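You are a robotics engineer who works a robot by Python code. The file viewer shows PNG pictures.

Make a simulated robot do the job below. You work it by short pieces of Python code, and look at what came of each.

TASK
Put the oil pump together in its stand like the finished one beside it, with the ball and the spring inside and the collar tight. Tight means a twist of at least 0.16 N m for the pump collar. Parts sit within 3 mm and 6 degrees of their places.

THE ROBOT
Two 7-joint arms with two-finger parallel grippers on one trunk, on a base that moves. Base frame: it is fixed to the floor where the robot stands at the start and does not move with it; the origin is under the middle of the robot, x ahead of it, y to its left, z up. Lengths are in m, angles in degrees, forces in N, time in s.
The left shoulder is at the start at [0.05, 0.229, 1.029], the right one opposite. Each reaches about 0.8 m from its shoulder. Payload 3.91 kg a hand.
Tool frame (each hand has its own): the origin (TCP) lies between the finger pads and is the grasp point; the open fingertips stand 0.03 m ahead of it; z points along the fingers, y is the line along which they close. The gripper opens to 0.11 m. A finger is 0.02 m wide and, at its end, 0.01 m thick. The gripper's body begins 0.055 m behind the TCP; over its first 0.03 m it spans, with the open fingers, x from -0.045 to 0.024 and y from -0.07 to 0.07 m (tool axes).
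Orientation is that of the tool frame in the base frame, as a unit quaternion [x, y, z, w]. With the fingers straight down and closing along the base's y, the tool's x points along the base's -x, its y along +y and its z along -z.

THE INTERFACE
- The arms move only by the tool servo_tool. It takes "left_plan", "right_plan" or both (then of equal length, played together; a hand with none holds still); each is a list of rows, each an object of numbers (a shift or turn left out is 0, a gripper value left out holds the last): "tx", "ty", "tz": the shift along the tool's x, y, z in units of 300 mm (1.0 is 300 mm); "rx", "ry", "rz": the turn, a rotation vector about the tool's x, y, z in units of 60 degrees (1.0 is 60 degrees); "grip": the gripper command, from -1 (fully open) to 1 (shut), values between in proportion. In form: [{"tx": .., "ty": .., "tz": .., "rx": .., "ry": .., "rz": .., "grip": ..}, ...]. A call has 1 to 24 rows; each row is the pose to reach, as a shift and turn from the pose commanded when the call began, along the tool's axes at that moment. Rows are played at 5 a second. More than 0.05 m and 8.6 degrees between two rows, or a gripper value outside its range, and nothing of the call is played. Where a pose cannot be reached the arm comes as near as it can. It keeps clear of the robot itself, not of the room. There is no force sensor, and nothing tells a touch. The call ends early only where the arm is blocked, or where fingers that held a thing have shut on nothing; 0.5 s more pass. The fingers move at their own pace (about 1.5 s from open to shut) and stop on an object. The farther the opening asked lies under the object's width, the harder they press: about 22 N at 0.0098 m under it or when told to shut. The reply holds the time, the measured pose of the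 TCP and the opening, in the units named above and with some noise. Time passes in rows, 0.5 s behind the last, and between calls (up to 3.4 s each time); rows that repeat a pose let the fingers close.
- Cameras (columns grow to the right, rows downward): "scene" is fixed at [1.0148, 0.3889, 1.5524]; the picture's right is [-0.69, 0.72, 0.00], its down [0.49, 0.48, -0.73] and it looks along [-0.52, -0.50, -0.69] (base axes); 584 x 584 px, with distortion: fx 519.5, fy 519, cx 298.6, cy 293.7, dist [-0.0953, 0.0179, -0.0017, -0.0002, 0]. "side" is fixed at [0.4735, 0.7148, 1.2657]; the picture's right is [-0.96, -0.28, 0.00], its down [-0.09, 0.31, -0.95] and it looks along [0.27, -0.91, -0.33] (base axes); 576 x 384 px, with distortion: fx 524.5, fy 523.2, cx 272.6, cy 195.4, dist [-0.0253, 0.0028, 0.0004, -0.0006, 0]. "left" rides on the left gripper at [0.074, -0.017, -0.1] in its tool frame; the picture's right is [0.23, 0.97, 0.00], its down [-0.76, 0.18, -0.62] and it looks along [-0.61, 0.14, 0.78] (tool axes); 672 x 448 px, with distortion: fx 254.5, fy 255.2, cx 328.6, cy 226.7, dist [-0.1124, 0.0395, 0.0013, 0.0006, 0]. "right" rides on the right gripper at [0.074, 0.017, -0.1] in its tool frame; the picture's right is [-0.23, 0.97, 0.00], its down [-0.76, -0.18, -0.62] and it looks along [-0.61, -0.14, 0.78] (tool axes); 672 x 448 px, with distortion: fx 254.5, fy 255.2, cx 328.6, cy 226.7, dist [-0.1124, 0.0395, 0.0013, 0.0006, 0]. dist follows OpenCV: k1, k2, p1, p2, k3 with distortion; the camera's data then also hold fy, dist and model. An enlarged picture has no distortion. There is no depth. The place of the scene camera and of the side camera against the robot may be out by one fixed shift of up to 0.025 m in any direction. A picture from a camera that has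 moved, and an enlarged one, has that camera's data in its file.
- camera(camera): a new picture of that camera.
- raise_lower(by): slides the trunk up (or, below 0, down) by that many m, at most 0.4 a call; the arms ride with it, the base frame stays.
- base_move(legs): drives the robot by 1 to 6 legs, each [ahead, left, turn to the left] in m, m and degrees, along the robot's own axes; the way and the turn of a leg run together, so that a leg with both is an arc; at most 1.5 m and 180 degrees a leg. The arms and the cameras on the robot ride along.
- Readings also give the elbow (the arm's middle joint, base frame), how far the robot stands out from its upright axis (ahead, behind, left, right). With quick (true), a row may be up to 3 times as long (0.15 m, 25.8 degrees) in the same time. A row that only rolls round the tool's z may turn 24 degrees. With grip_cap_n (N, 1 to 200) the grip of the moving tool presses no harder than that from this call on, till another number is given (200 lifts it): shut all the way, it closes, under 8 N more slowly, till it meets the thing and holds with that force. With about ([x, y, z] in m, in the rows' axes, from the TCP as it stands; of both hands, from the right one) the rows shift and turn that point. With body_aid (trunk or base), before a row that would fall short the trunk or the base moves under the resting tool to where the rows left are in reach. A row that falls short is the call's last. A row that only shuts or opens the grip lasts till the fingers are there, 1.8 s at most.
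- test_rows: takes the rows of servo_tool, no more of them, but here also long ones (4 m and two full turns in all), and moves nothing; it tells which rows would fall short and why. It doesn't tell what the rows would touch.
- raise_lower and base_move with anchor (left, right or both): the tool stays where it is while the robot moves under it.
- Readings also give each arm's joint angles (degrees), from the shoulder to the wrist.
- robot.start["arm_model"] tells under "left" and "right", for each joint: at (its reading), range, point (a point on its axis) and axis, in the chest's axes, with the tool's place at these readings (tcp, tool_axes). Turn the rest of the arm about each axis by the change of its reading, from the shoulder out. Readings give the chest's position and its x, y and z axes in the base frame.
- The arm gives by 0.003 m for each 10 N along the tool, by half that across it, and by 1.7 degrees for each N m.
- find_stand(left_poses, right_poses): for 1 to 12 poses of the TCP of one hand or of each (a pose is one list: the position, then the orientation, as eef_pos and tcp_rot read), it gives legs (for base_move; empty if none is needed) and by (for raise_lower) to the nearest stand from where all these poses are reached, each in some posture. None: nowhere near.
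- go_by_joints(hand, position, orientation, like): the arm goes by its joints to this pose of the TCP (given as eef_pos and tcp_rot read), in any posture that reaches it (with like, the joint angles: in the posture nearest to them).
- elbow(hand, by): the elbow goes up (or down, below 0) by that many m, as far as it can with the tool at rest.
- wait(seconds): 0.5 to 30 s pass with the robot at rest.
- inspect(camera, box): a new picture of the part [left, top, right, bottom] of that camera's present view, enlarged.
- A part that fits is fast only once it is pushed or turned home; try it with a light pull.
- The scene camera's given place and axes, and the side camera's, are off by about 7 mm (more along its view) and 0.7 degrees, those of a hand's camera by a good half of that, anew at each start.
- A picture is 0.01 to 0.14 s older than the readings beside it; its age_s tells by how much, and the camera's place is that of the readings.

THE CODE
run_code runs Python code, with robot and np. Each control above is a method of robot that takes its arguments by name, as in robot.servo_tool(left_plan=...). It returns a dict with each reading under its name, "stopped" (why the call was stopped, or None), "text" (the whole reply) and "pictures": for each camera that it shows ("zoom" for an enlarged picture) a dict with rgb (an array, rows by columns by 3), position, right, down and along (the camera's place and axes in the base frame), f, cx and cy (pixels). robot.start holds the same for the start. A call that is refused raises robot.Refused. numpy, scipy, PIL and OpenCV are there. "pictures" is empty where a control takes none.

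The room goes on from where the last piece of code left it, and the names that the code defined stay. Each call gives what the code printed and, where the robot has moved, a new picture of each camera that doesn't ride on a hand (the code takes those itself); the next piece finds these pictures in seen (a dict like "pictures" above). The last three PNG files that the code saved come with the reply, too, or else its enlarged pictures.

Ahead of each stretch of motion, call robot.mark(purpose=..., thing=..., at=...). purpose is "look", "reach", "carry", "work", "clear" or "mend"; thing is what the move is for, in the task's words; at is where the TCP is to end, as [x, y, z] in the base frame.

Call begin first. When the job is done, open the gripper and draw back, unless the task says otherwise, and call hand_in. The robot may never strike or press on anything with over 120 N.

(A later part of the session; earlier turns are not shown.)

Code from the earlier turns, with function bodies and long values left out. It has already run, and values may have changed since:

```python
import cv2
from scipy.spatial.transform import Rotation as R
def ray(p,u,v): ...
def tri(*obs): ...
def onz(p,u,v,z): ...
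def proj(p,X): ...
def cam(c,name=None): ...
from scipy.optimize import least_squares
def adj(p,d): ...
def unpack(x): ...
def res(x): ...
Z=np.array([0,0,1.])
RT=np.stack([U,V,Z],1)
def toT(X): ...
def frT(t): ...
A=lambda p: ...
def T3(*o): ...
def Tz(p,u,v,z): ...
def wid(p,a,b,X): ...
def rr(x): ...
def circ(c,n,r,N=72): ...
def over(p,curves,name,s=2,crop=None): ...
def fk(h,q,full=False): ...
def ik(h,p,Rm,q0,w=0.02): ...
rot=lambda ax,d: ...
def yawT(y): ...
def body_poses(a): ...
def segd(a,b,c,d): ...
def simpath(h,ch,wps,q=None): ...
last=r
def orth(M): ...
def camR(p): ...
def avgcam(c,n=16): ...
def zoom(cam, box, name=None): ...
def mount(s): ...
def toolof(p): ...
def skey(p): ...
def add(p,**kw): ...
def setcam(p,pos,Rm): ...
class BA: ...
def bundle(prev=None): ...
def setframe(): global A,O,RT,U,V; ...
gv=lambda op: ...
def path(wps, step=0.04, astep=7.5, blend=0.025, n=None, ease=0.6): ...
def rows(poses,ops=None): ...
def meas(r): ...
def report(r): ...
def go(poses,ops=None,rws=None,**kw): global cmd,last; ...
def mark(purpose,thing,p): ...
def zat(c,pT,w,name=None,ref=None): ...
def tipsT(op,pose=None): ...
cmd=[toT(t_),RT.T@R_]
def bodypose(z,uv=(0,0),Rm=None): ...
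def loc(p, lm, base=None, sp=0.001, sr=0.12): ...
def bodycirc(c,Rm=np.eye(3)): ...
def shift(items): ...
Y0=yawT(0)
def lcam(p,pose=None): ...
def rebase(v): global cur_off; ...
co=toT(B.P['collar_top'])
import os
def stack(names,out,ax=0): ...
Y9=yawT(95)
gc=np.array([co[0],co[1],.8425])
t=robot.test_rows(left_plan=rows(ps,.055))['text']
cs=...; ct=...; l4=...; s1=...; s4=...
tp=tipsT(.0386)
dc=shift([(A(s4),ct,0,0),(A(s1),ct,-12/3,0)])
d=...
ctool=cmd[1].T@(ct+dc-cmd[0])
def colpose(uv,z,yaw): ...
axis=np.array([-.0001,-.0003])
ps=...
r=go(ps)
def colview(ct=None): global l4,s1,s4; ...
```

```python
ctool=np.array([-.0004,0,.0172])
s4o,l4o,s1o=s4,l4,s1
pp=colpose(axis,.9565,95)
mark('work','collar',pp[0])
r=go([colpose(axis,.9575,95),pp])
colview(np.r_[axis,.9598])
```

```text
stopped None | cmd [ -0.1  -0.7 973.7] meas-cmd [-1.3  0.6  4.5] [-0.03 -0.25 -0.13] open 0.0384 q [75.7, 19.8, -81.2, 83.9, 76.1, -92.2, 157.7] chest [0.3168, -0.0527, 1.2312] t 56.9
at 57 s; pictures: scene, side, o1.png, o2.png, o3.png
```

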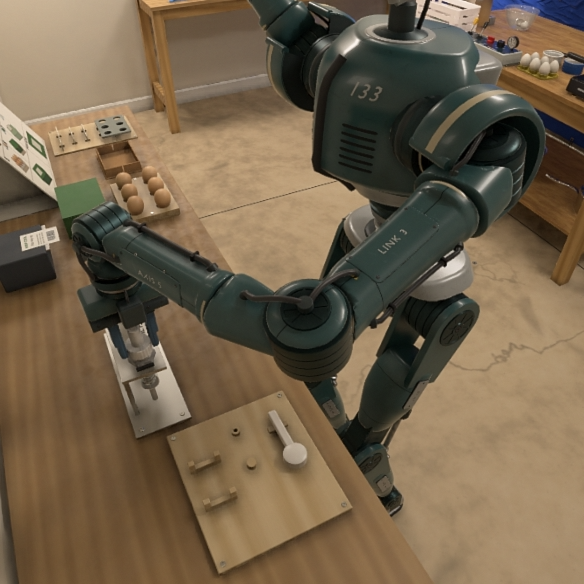

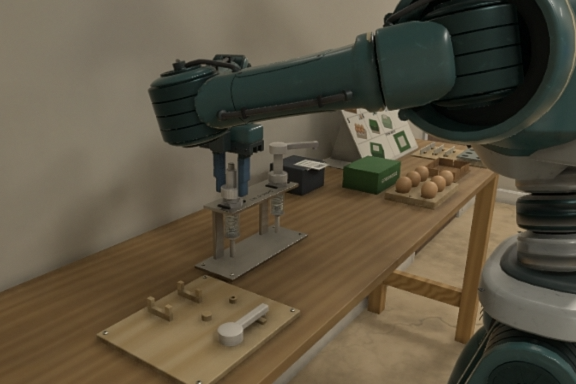

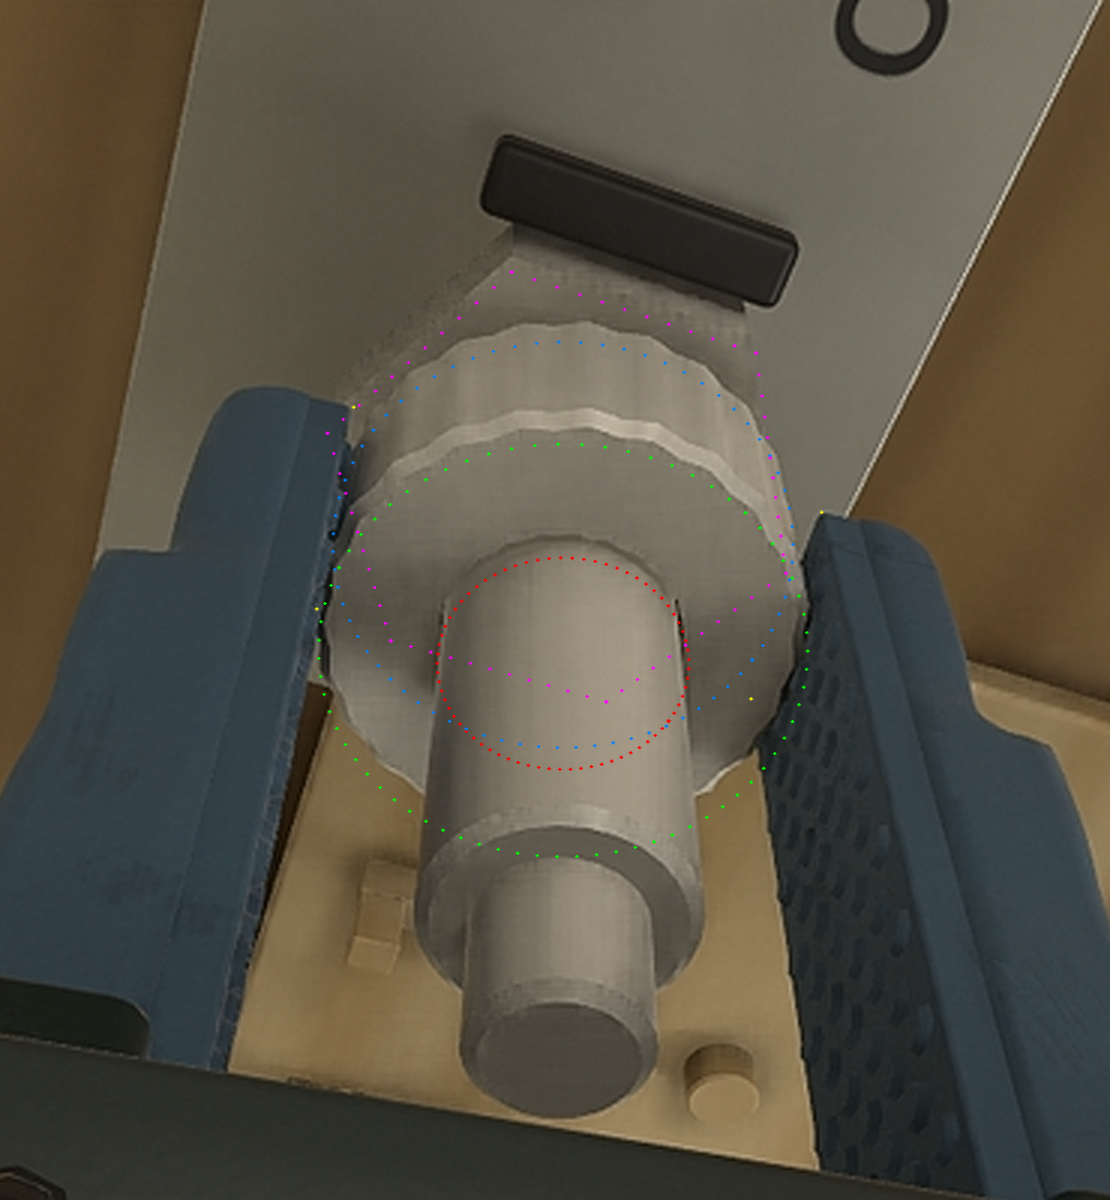

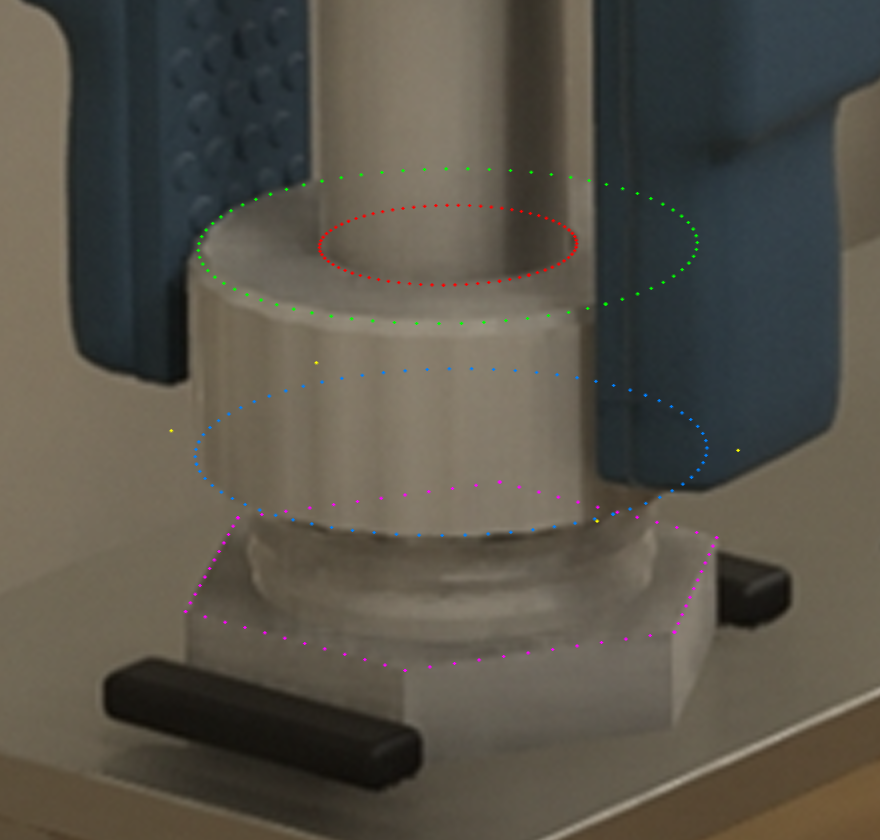

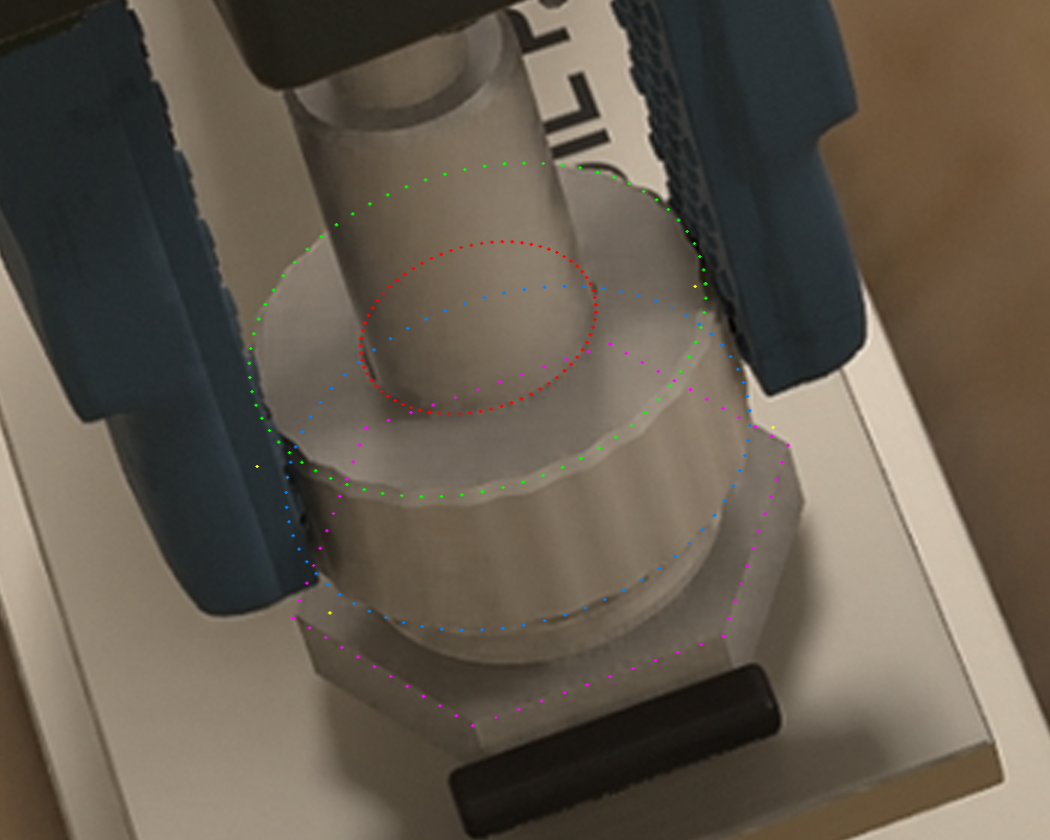

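```python
yaw=95.
def twist(by,dz,n=None,ops=None,ecc=None,**kw):
    # by>0: clockwise seen from above, about the collar's axis
    global yaw
    n=n or int(np.ceil(abs(by)/20)); ecc=ctool if ecc is None else ecc; c0=cmd[0]+cmd[1]@ecc; ps=[]
    for i in range(1,n+1):
        Rm=cmd[1]@rot([0,0,1],by*i/n); ps.append((c0+[0,0,dz*i/n]-Rm@ecc,Rm))
    rw=rows(ps,ops)
    for i,x in enumerate(rw): x['rx']=x['ry']=0.; x['rz']=by*(i+1)/n/60
    r=go(ps,rws=rw,**kw); yaw-=by; return r
mark('work','collar',cmd[0])
r=twist(160,-.0005)
colview(np.r_[axis,.9583])
```

```text
stopped None | cmd [ -0.3   0.1 973.2] meas-cmd [ 0.2 -0.5  3.6] [-0.3  -0.12  0.  ] open 0.0384 q [81.8, 20.4, -89.7, 84.1, 82.5, -86.3, -1.1] chest [0.3171, -0.0522, 1.2284] t 59.3
at 59 s; pictures: scene, side, o1.png, o2.png, o3.png
```

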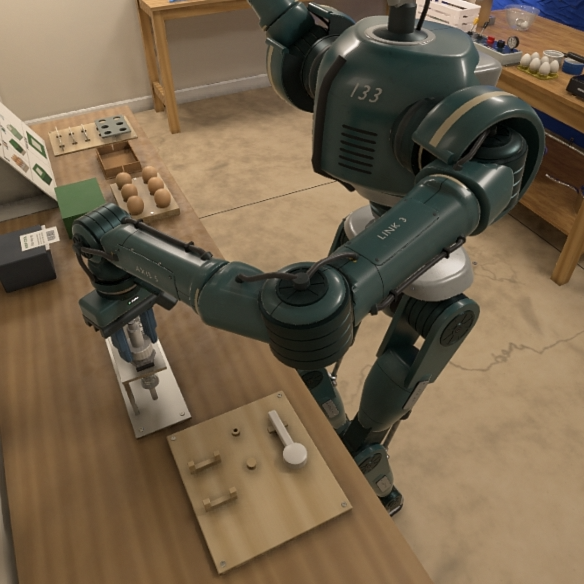

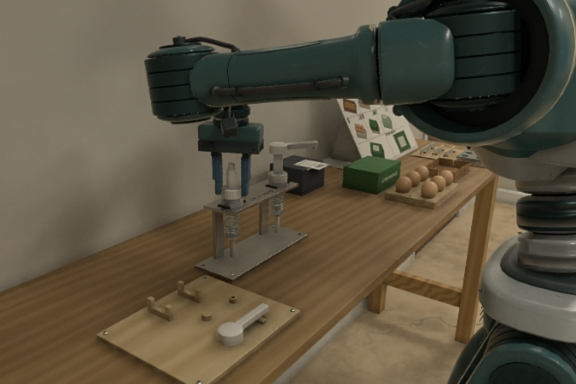

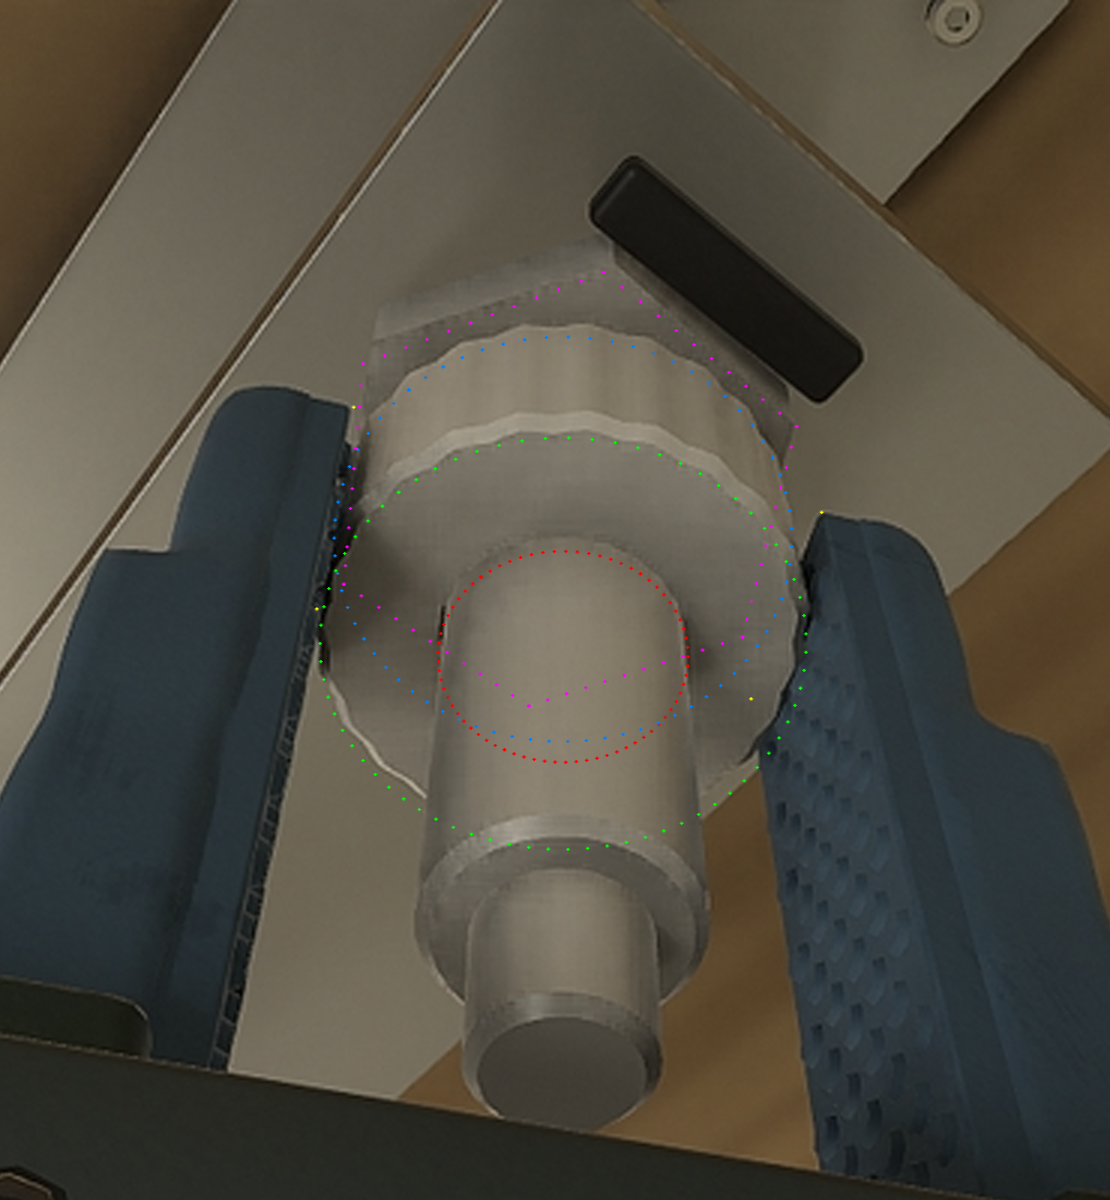

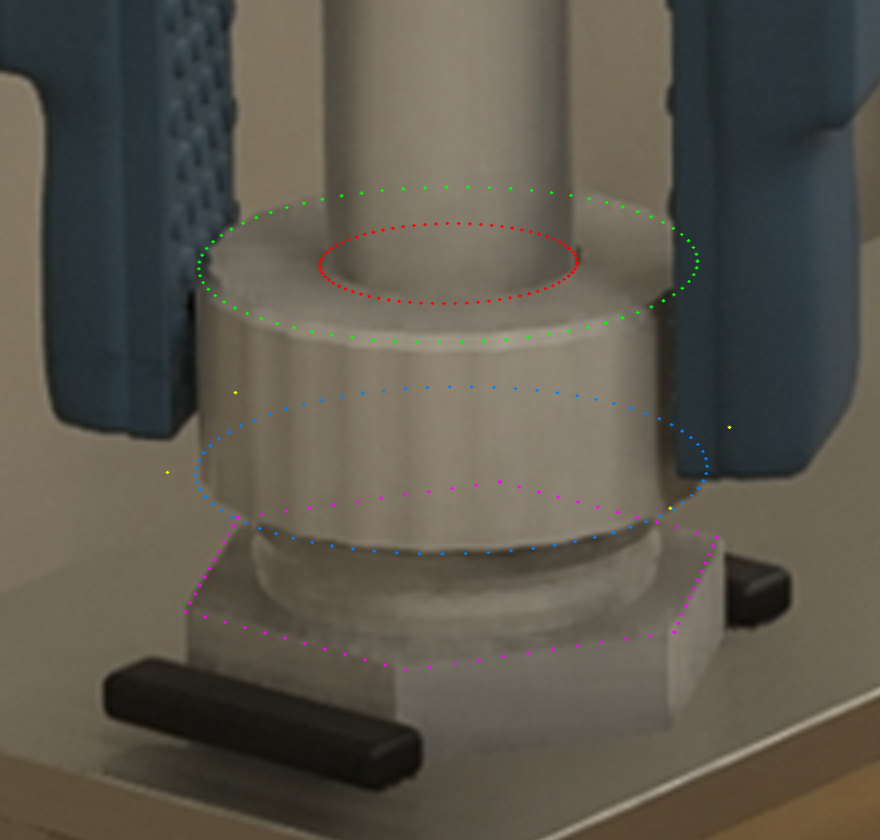

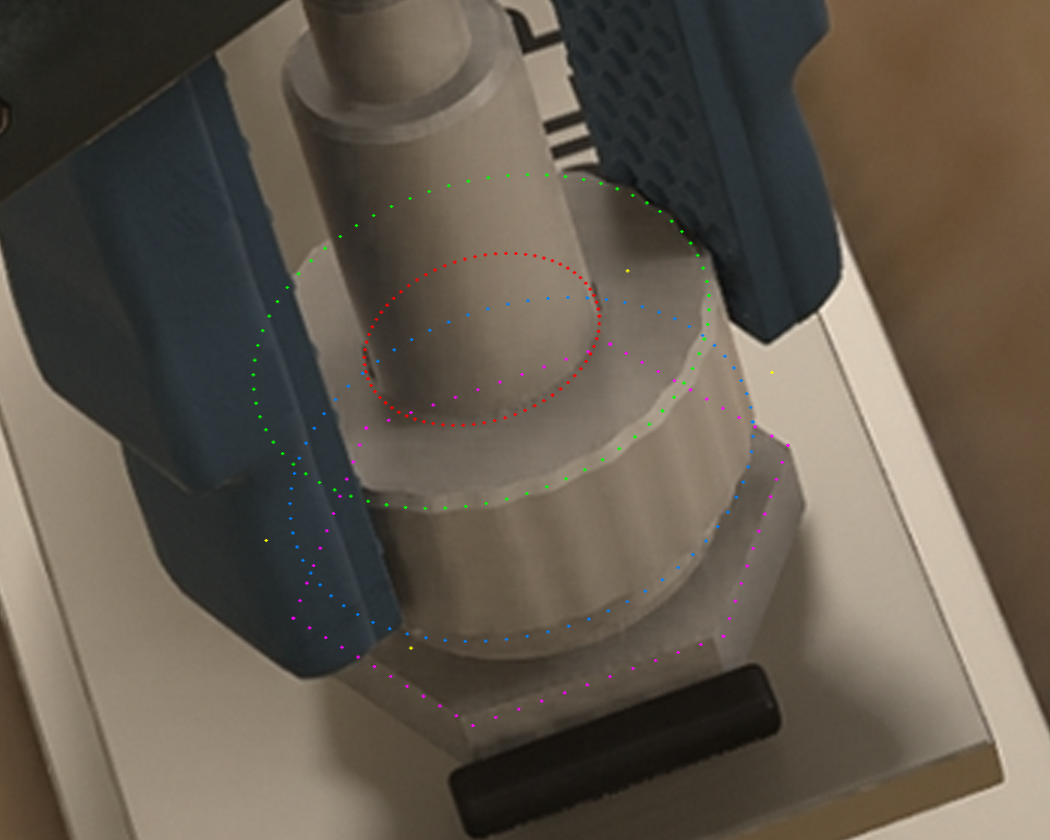

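```python
mark('work','collar',cmd[0])
r=twist(165,-.0002,n=8)
colview(np.r_[axis,.9571])
```

```text
stopped None | cmd [  0.2  -0.6 973. ] meas-cmd [-0.7 -2.1  2.4] [-0.06 -0.22  0.44] open 0.0384 q [84.3, 20.1, -93.8, 83.8, 85.1, -83.6, -165.5] chest [0.3173, -0.0523, 1.2301] t 61.2
at 61 s; pictures: scene, side, o1.png, o2.png, o3.png
```

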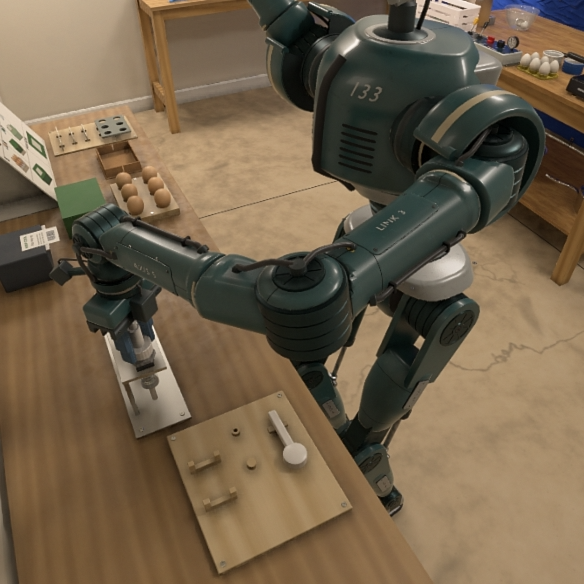

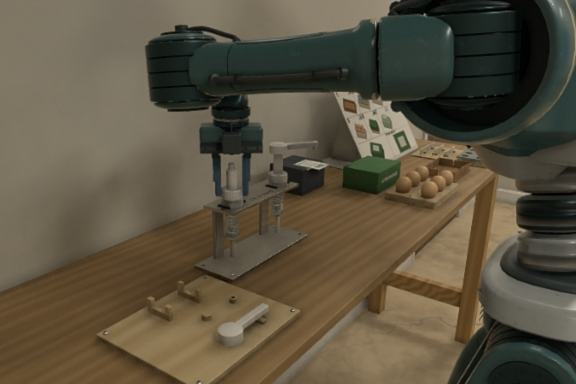

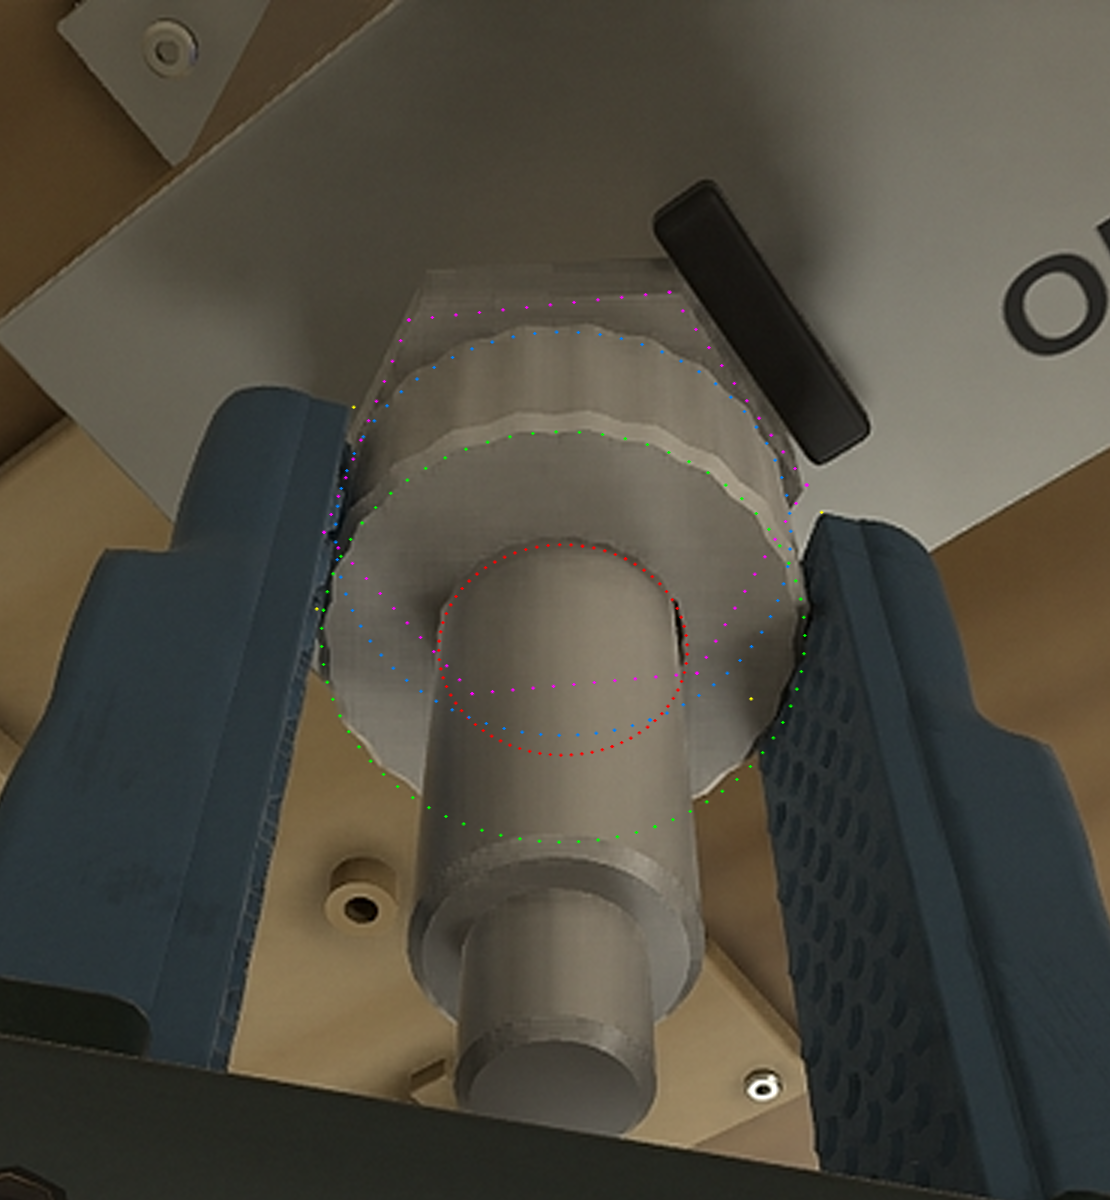

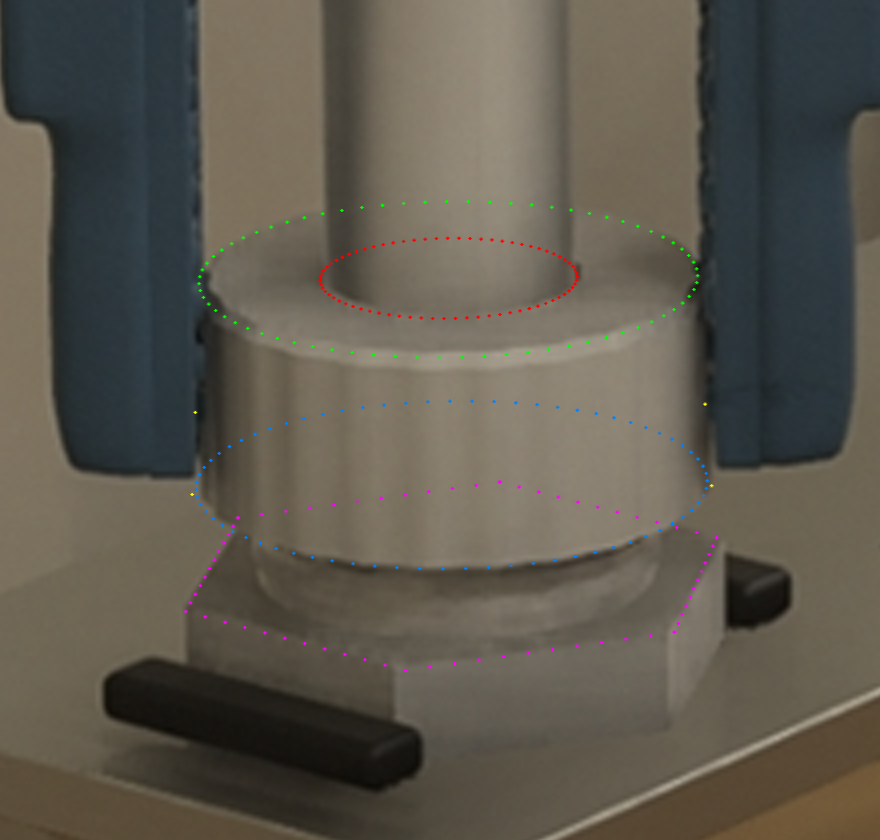

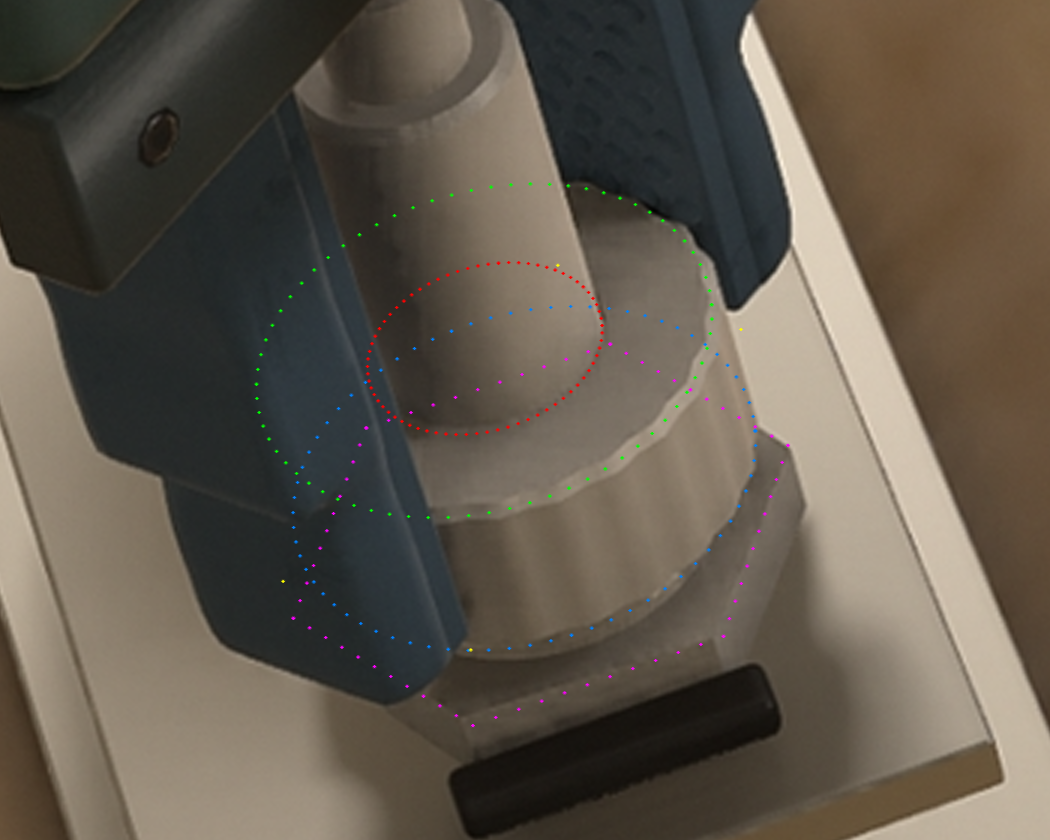

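```python
boxes=[[0,0,224,150],[224,0,448,150],[448,0,672,150],[0,100,180,220],[460,130,672,272]]
def snap(): return [lcam(zoom('left',b)) for b in boxes]
def depthpt(p,u,v):
    X=toT(onz(p,u,v,.925)); o,dd=ray(p,u,v)
    if dd[2]>-.15: return None
    if -.031<X[0]<.041 and -.186<X[1]<.036:
        if np.hypot(X[0],X[1])<.026 or np.hypot(X[0],X[1]+.15)<.04: return None
        return frT(X)
    X=toT(onz(p,u,v,.806))
    if X[0]<-.25: return None
    return frT(X)
def motion(a,b):
    # the hand's shift (mm) and turn (deg) from pictures a to pictures b, from the room's features
    it=[]
    for p,q in zip(a,b):
        def prep(x):
            g=cv2.cvtColor(x['rgb'],cv2.COLOR_RGB2GRAY).astype(np.float32); g=cv2.GaussianBlur(g,(0,0),1.2); return np.clip(g/g.mean()*90,0,255).astype(np.uint8)
        g0,g1=prep(p),prep(q); m=np.ones_like(g0)
        for x in (p,q):
            rgb=cv2.GaussianBlur(x['rgb'],(0,0),2).astype(int); m&=(cv2.dilate((rgb[...,2]>rgb[...,0]+4).astype(np.uint8),np.ones((41,41)))==0).astype(np.uint8)
        m[:12]=m[-12:]=0; m[:,:12]=m[:,-12:]=0
        ev=cv2.cornerMinEigenVal(g0,7); m&=(ev>1e-4).astype(np.uint8)
        f=cv2.goodFeaturesToTrack(g0,60,.02,10,mask=m,blockSize=7)
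        if f is None: continue
        f1,st,er=cv2.calcOpticalFlowPyrLK(g0,g1,f,None,winSize=(21,21),maxLevel=2)
        for x,y,s_ in zip(f[:,0],f1[:,0],st[:,0]):
            X=depthpt(p,*x)
            if s_ and X is not None: it.append((p,X,y))
    c=frT(cmd[0])
    def f(x):
        Rm=R.from_rotvec(x[3:]).as_matrix()
        return np.concatenate([proj(p,c+Rm.T@(X-c-x[:3]))[0]-y for p,X,y in it])
    s=least_squares(f,np.zeros(6),loss='soft_l1',f_scale=.2,x_scale=.001); s=least_squares(f,s.x,loss='cauchy',f_scale=.15,x_scale=.001)
    sd=np.sqrt(np.diag(np.linalg.inv(s.jac.T@s.jac)))*np.median(np.abs(s.fun))*1.5
    print('motion n',len(it),'mm',np.round(s.x[:3]@RT*1000,2),'deg',np.round(np.degrees(s.x[3:]@RT),3),'sd yaw',round(np.degrees(sd[5]),3),'res',round(np.median(np.abs(s.fun)),3))
    return s.x
a_=snap()
mark('work','collar',cmd[0])
r=go([tuple(cmd)],.05)
b_=snap(); motion(a_,b_)
axis=np.array([-.0002,-.0005])
c0=cmd[0]+cmd[1]@ctool; print('axis of turning',c0*1000)
r=twist(-325,0,n=14)
colview(np.r_[axis,.9571])
```

```text
stopped None | cmd [  0.2  -0.6 973. ] meas-cmd [-0.7 -0.5 -0.2] [-0.06 -0.22 -0.23] open 0.0505 q [84.1, 20.2, -93.9, 84.0, 84.9, -83.4, -165.9] chest [0.3175, -0.0522, 1.23] t 61.8
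motion n 63 mm [-0.99  0.65 -2.45] deg [-0.011 -0.001 -0.732] sd yaw 0.01 res 0.11
axis of turning [ -0.1  -0.3 955.8]
stopped None | cmd [ -0.1  -0.7 973. ] meas-cmd [-0.2  0.1 -0.1] [-0.12 -0.19  0.03] open 0.0505 q [75.9, 20.0, -82.1, 83.9, 76.5, -91.4, 157.9] chest [0.3168, -0.0538, 1.2294] t 65.1
at 65 s; pictures: scene, side, o1.png, o2.png, o3.png
```

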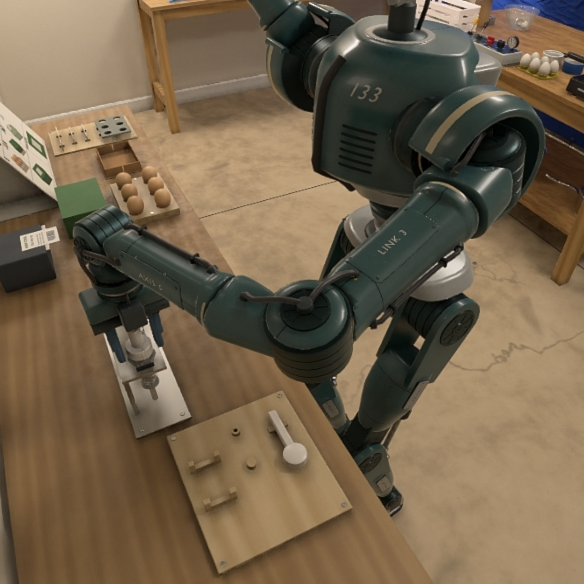

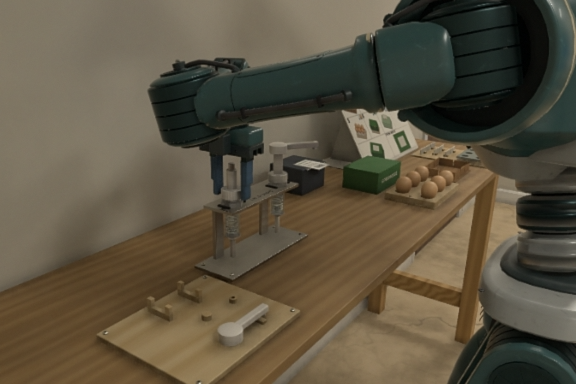

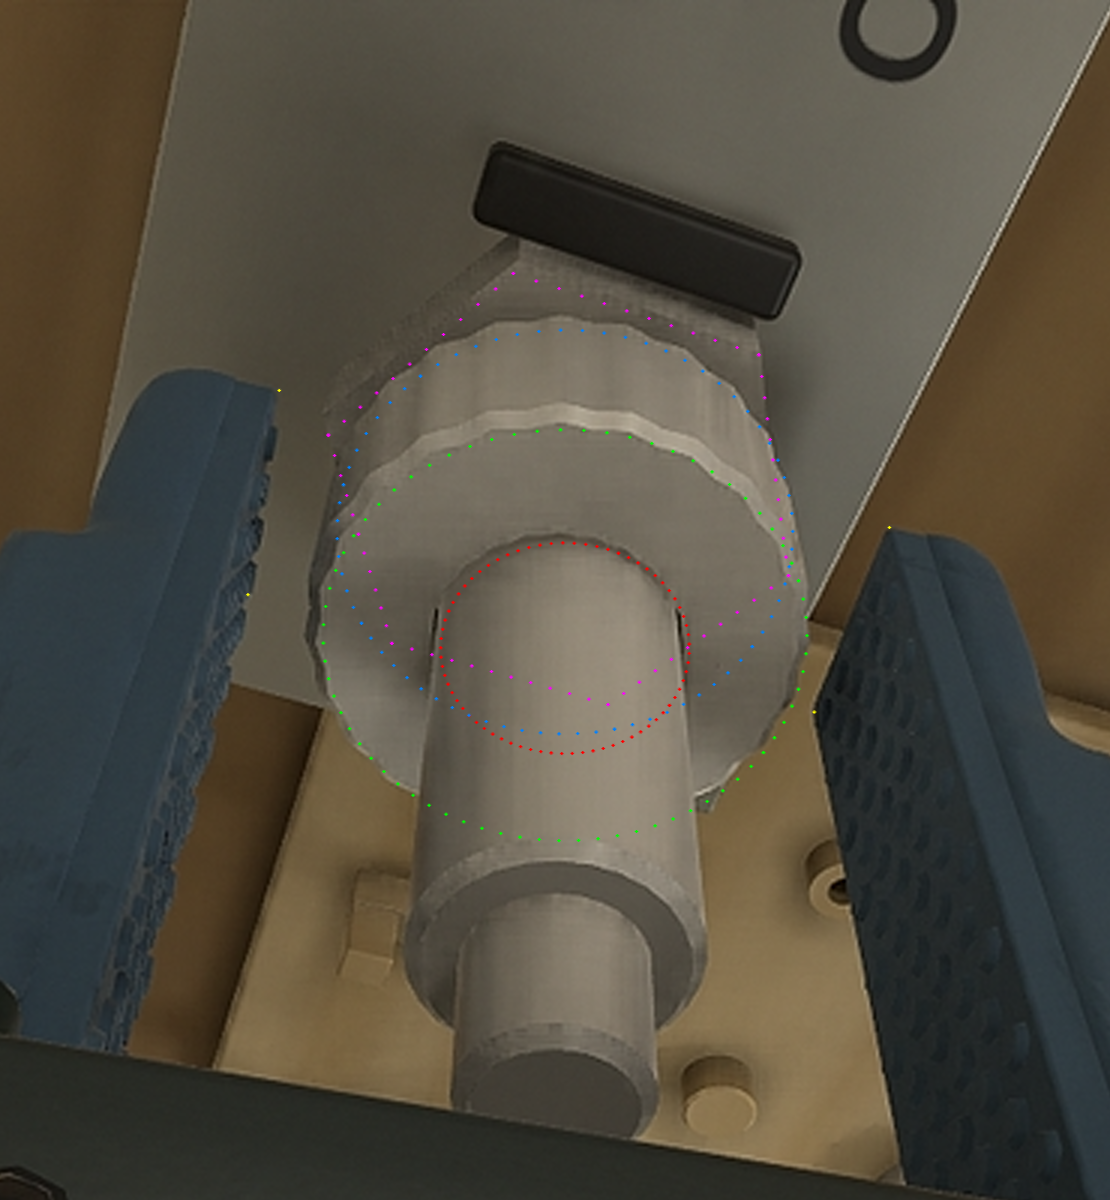

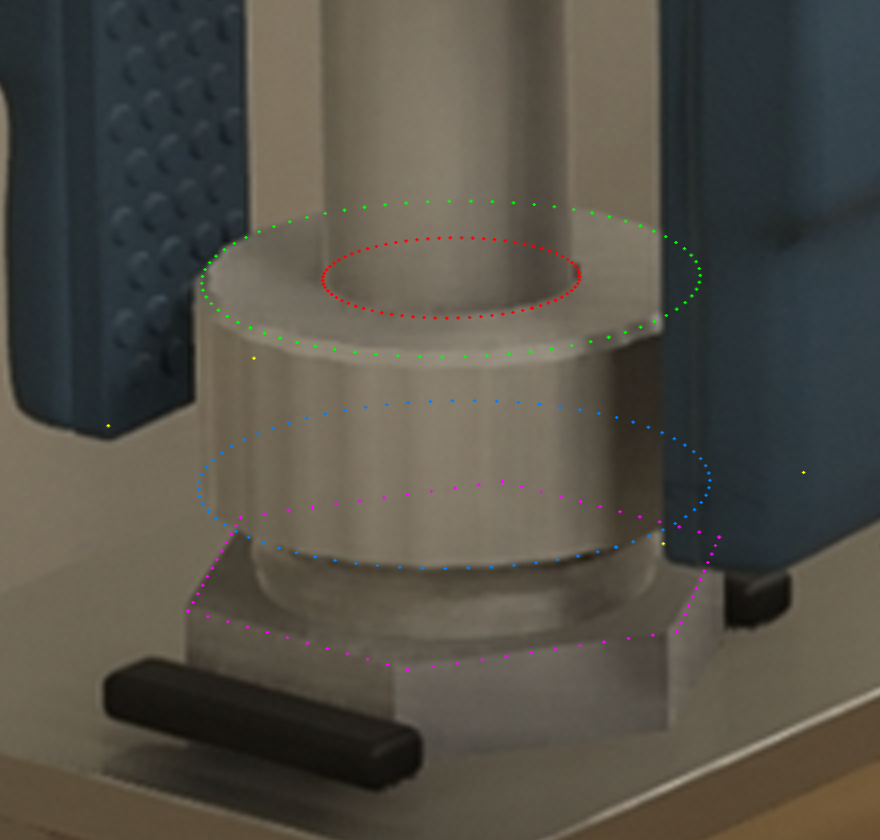

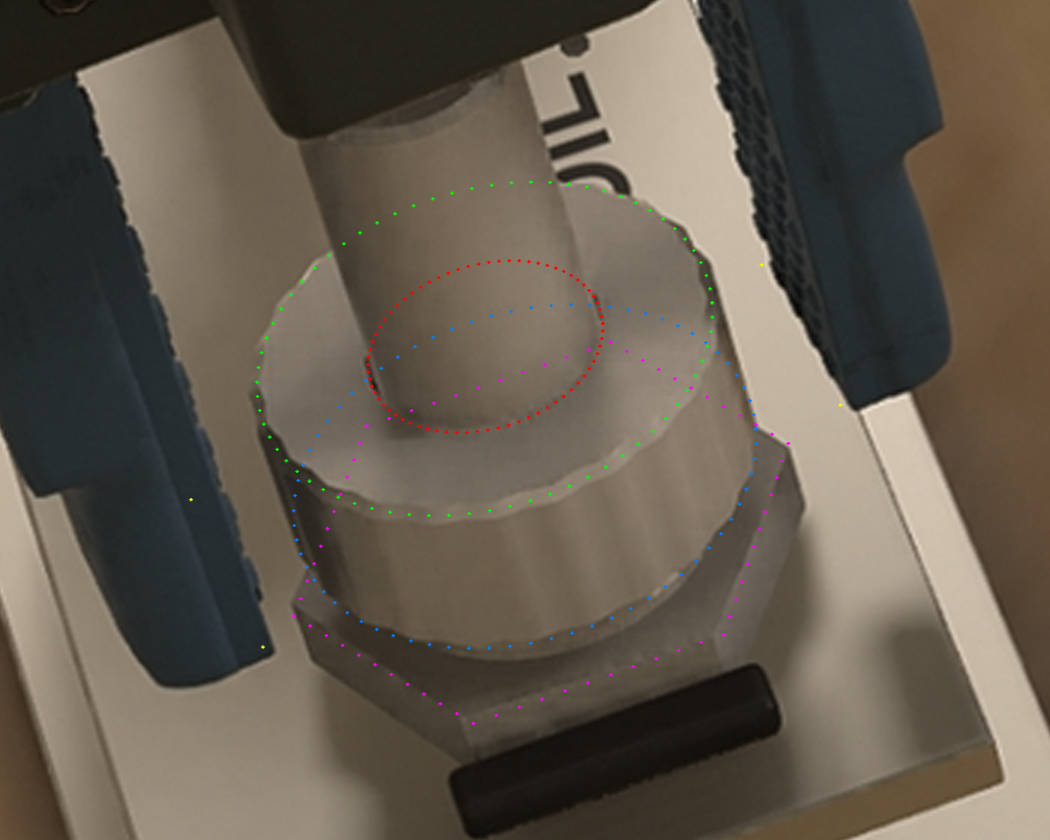

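```python
tp=tipsT(.0505)
d=shift([(A(s4),tp[1],0/4,14/4),(A(s4),tp[3],3/4,17/4),(A(s1),tp[1],11/3,8/3),(A(s1),tp[3],14/3,7/3),(lcam(l4),np.r_[axis,.957],5/3,7/3)])
assert np.linalg.norm(d)<.003
cmd[0]=cmd[0]+d; ctool=np.array([0,0,.0155]); axis=np.array([-.0001,-.0003])
pp=colpose(axis,.9571,95)
mark('work','collar',pp[0])
r=go([pp,pp],[.044,0.0],grip_cap_n=12)
lg=zoom('left',[262,150,396,250],'g0.png')
r=twist(165,-.0017,n=8)
lg1=zoom('left',[262,150,396,250],'g1.png'); stack(['g0.png','g1.png'],'g.png')
colview(np.r_[axis,.9557]); os.remove('o3.png')
```

```text
shift [-0.78  0.81 -0.71] [ 0.2 -0.2 -0.4 -0.8  0.7  0.2 -0.4  0.5  0.3 -0.4]
stopped None | cmd [ -0.1  -0.3 972.6] meas-cmd [ 0.1  1.6 -0.2] [-0.06 -0.1   0.12] open 0.0392 q [75.9, 19.8, -82.1, 83.6, 76.5, -91.4, 157.8] chest [0.3168, -0.0538, 1.2294] t 66.0
stopped None | cmd [ -0.1  -0.3 970.9] meas-cmd [-0.3 -0.  -0.5] [-0.1   0.05 -0.26] open 0.039 q [81.4, 20.0, -90.2, 83.4, 82.4, -85.9, -6.7] chest [0.3167, -0.0538, 1.2296] t 68.1
at 68 s; pictures: scene, side, g.png, o1.png, o2.png
```

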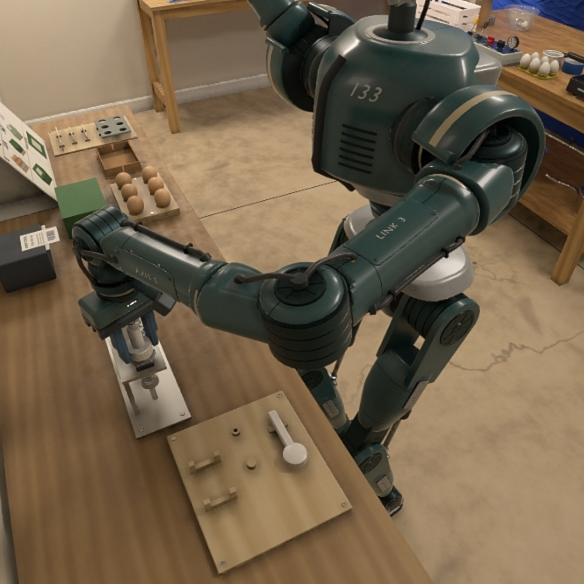

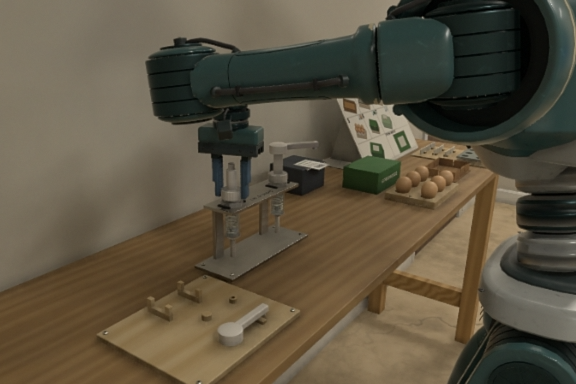

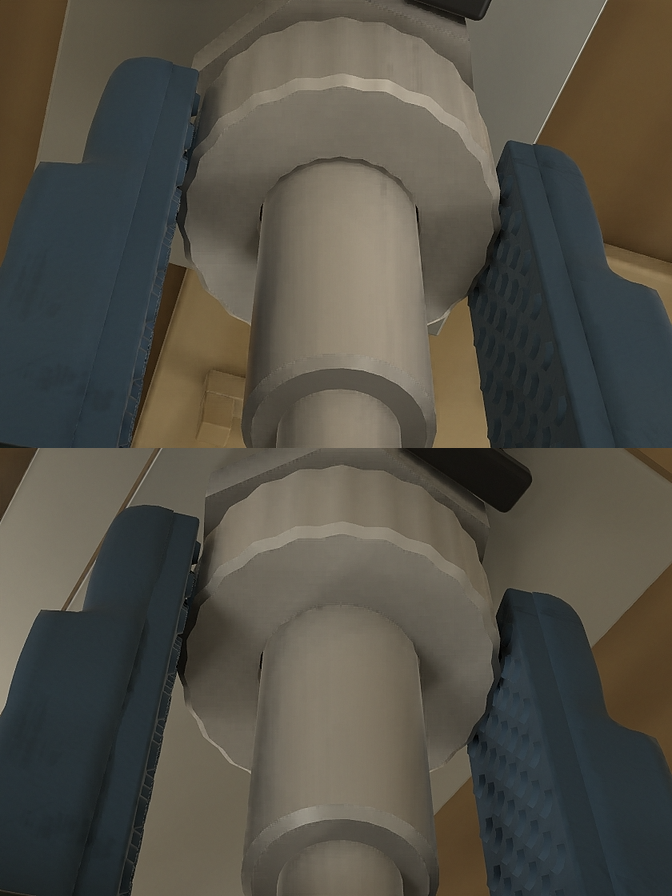

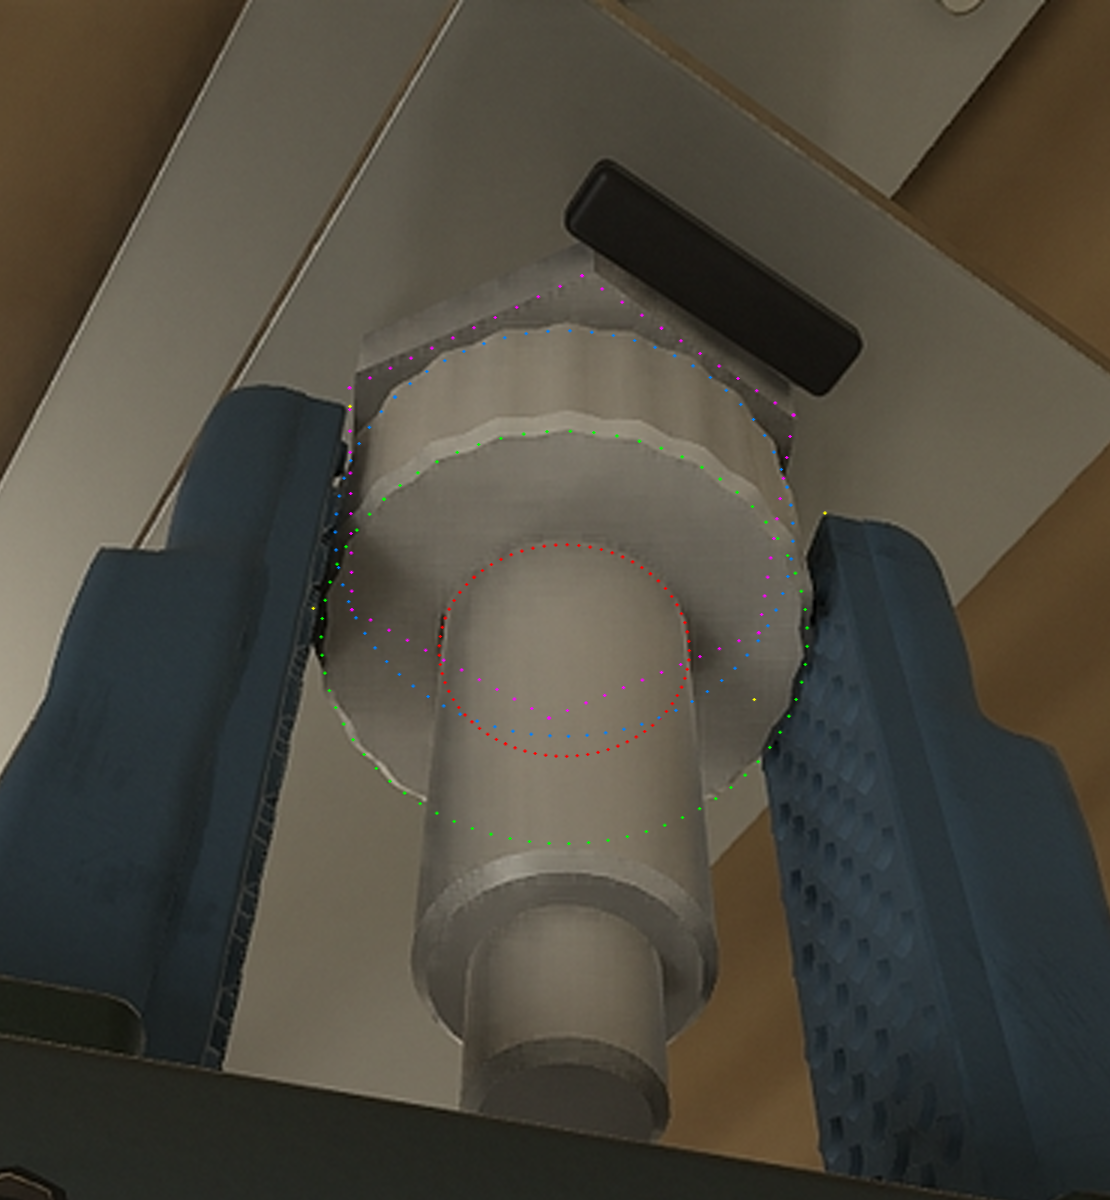

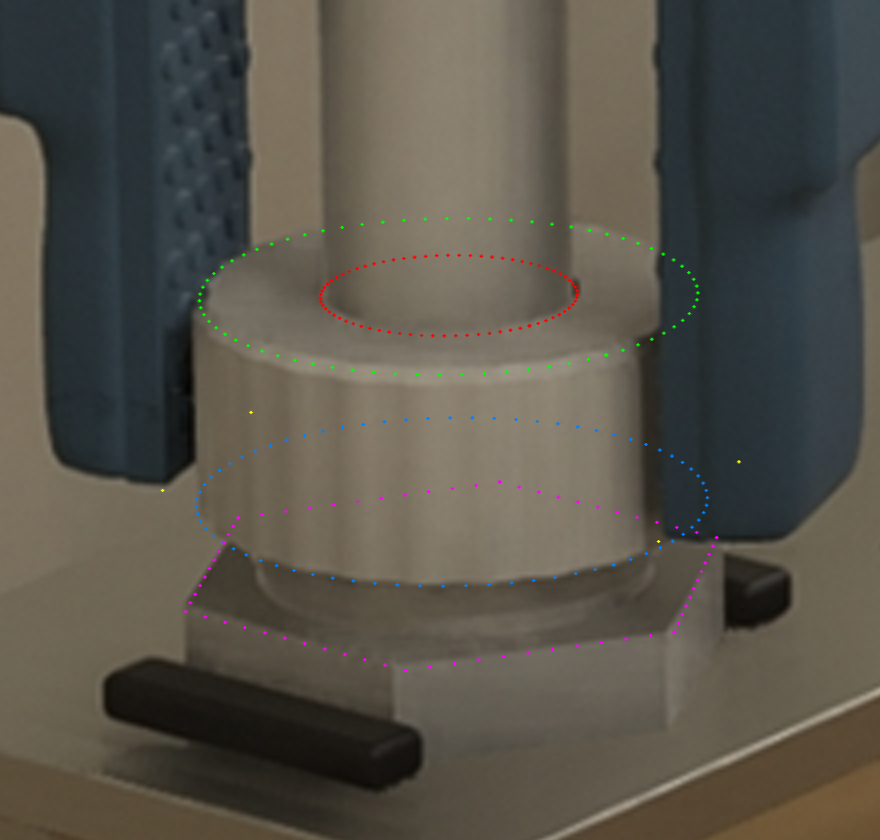

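```python
mark('work','collar',cmd[0]-[0,0,.004])
r=twist(160,-.0012,n=8)
a_=snap()
r=go([tuple(cmd)],.05)
b_=snap(); motion(a_,b_)
r=twist(-325,0,n=14)
assert not r['stopped'] and np.linalg.norm(meas(r)[0]-cmd[0])<.0035
r=go([tuple(cmd)],0.0,grip_cap_n=12)
lg=zoom('left',[262,150,396,250],'g0.png')
r=twist(325,-.0027,n=16)
lg1=zoom('left',[262,150,396,250],'g1.png'); stack(['g0.png','g1.png'],'g.png')
colview(np.r_[axis,.9517]); os.remove('o3.png'); os.remove('o1.png')
sfin=zat('side',[0,-.15,.97],96)
ct=np.array([0,-.1498,.9507])
over(A(sfin),[circ(frT(ct),Z,.0099),circ(frT(ct),Z,.0192),circ(frT(ct-[0,0,.0168]),Z,.0198),bodycirc([0,-.1498,.925])[3]],'o3.png',5,(200,180,380,330))
```

```text
stopped None | cmd [ -0.1  -0.3 969.7] meas-cmd [ 0.3 -0.1  0.4] [ 0.11 -0.03 -0.13] open 0.039 q [84.5, 19.9, -94.8, 83.4, 85.5, -82.8, -166.1] chest [0.3168, -0.0538, 1.2295] t 70.1
stopped None | cmd [ -0.1  -0.3 969.7] meas-cmd [ 0.2 -0.   0.3] [ 0.11 -0.03 -0.13] open 0.0498 q [84.4, 19.9, -94.7, 83.4, 85.5, -82.8, -166.1] chest [0.3168, -0.0538, 1.2295] t 70.6
motion n 60 mm [-0.02  0.08 -0.08] deg [-0.017  0.012 -0.058] sd yaw 0.001 res 0.022
stopped None | cmd [ -0.1  -0.3 969.7] meas-cmd [-0.  -0.1  0.5] [0.   0.   0.12] open 0.0498 q [76.1, 19.8, -82.8, 83.4, 76.8, -90.9, 157.8] chest [0.3168, -0.0538, 1.2293] t 73.8
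stopped None | cmd [ -0.1  -0.3 969.7] meas-cmd [-0.1 -0.2  0.5] [0.   0.   0.12] open 0.0395 q [76.1, 19.7, -82.8, 83.4, 76.8, -90.9, 157.8] chest [0.3168, -0.0538, 1.2294] t 74.8
stopped None | cmd [ -0.1  -0.3 967. ] meas-cmd [ 0.7 -1.1  0.1] [ 0.11 -0.03  0.02] open 0.0395 q [83.7, 19.8, -94.3, 83.3, 84.8, -83.0, -166.1] chest [0.3172, -0.0536, 1.2308] t 78.4
at 78 s; pictures: scene, side, g.png, o2.png, o3.png
```

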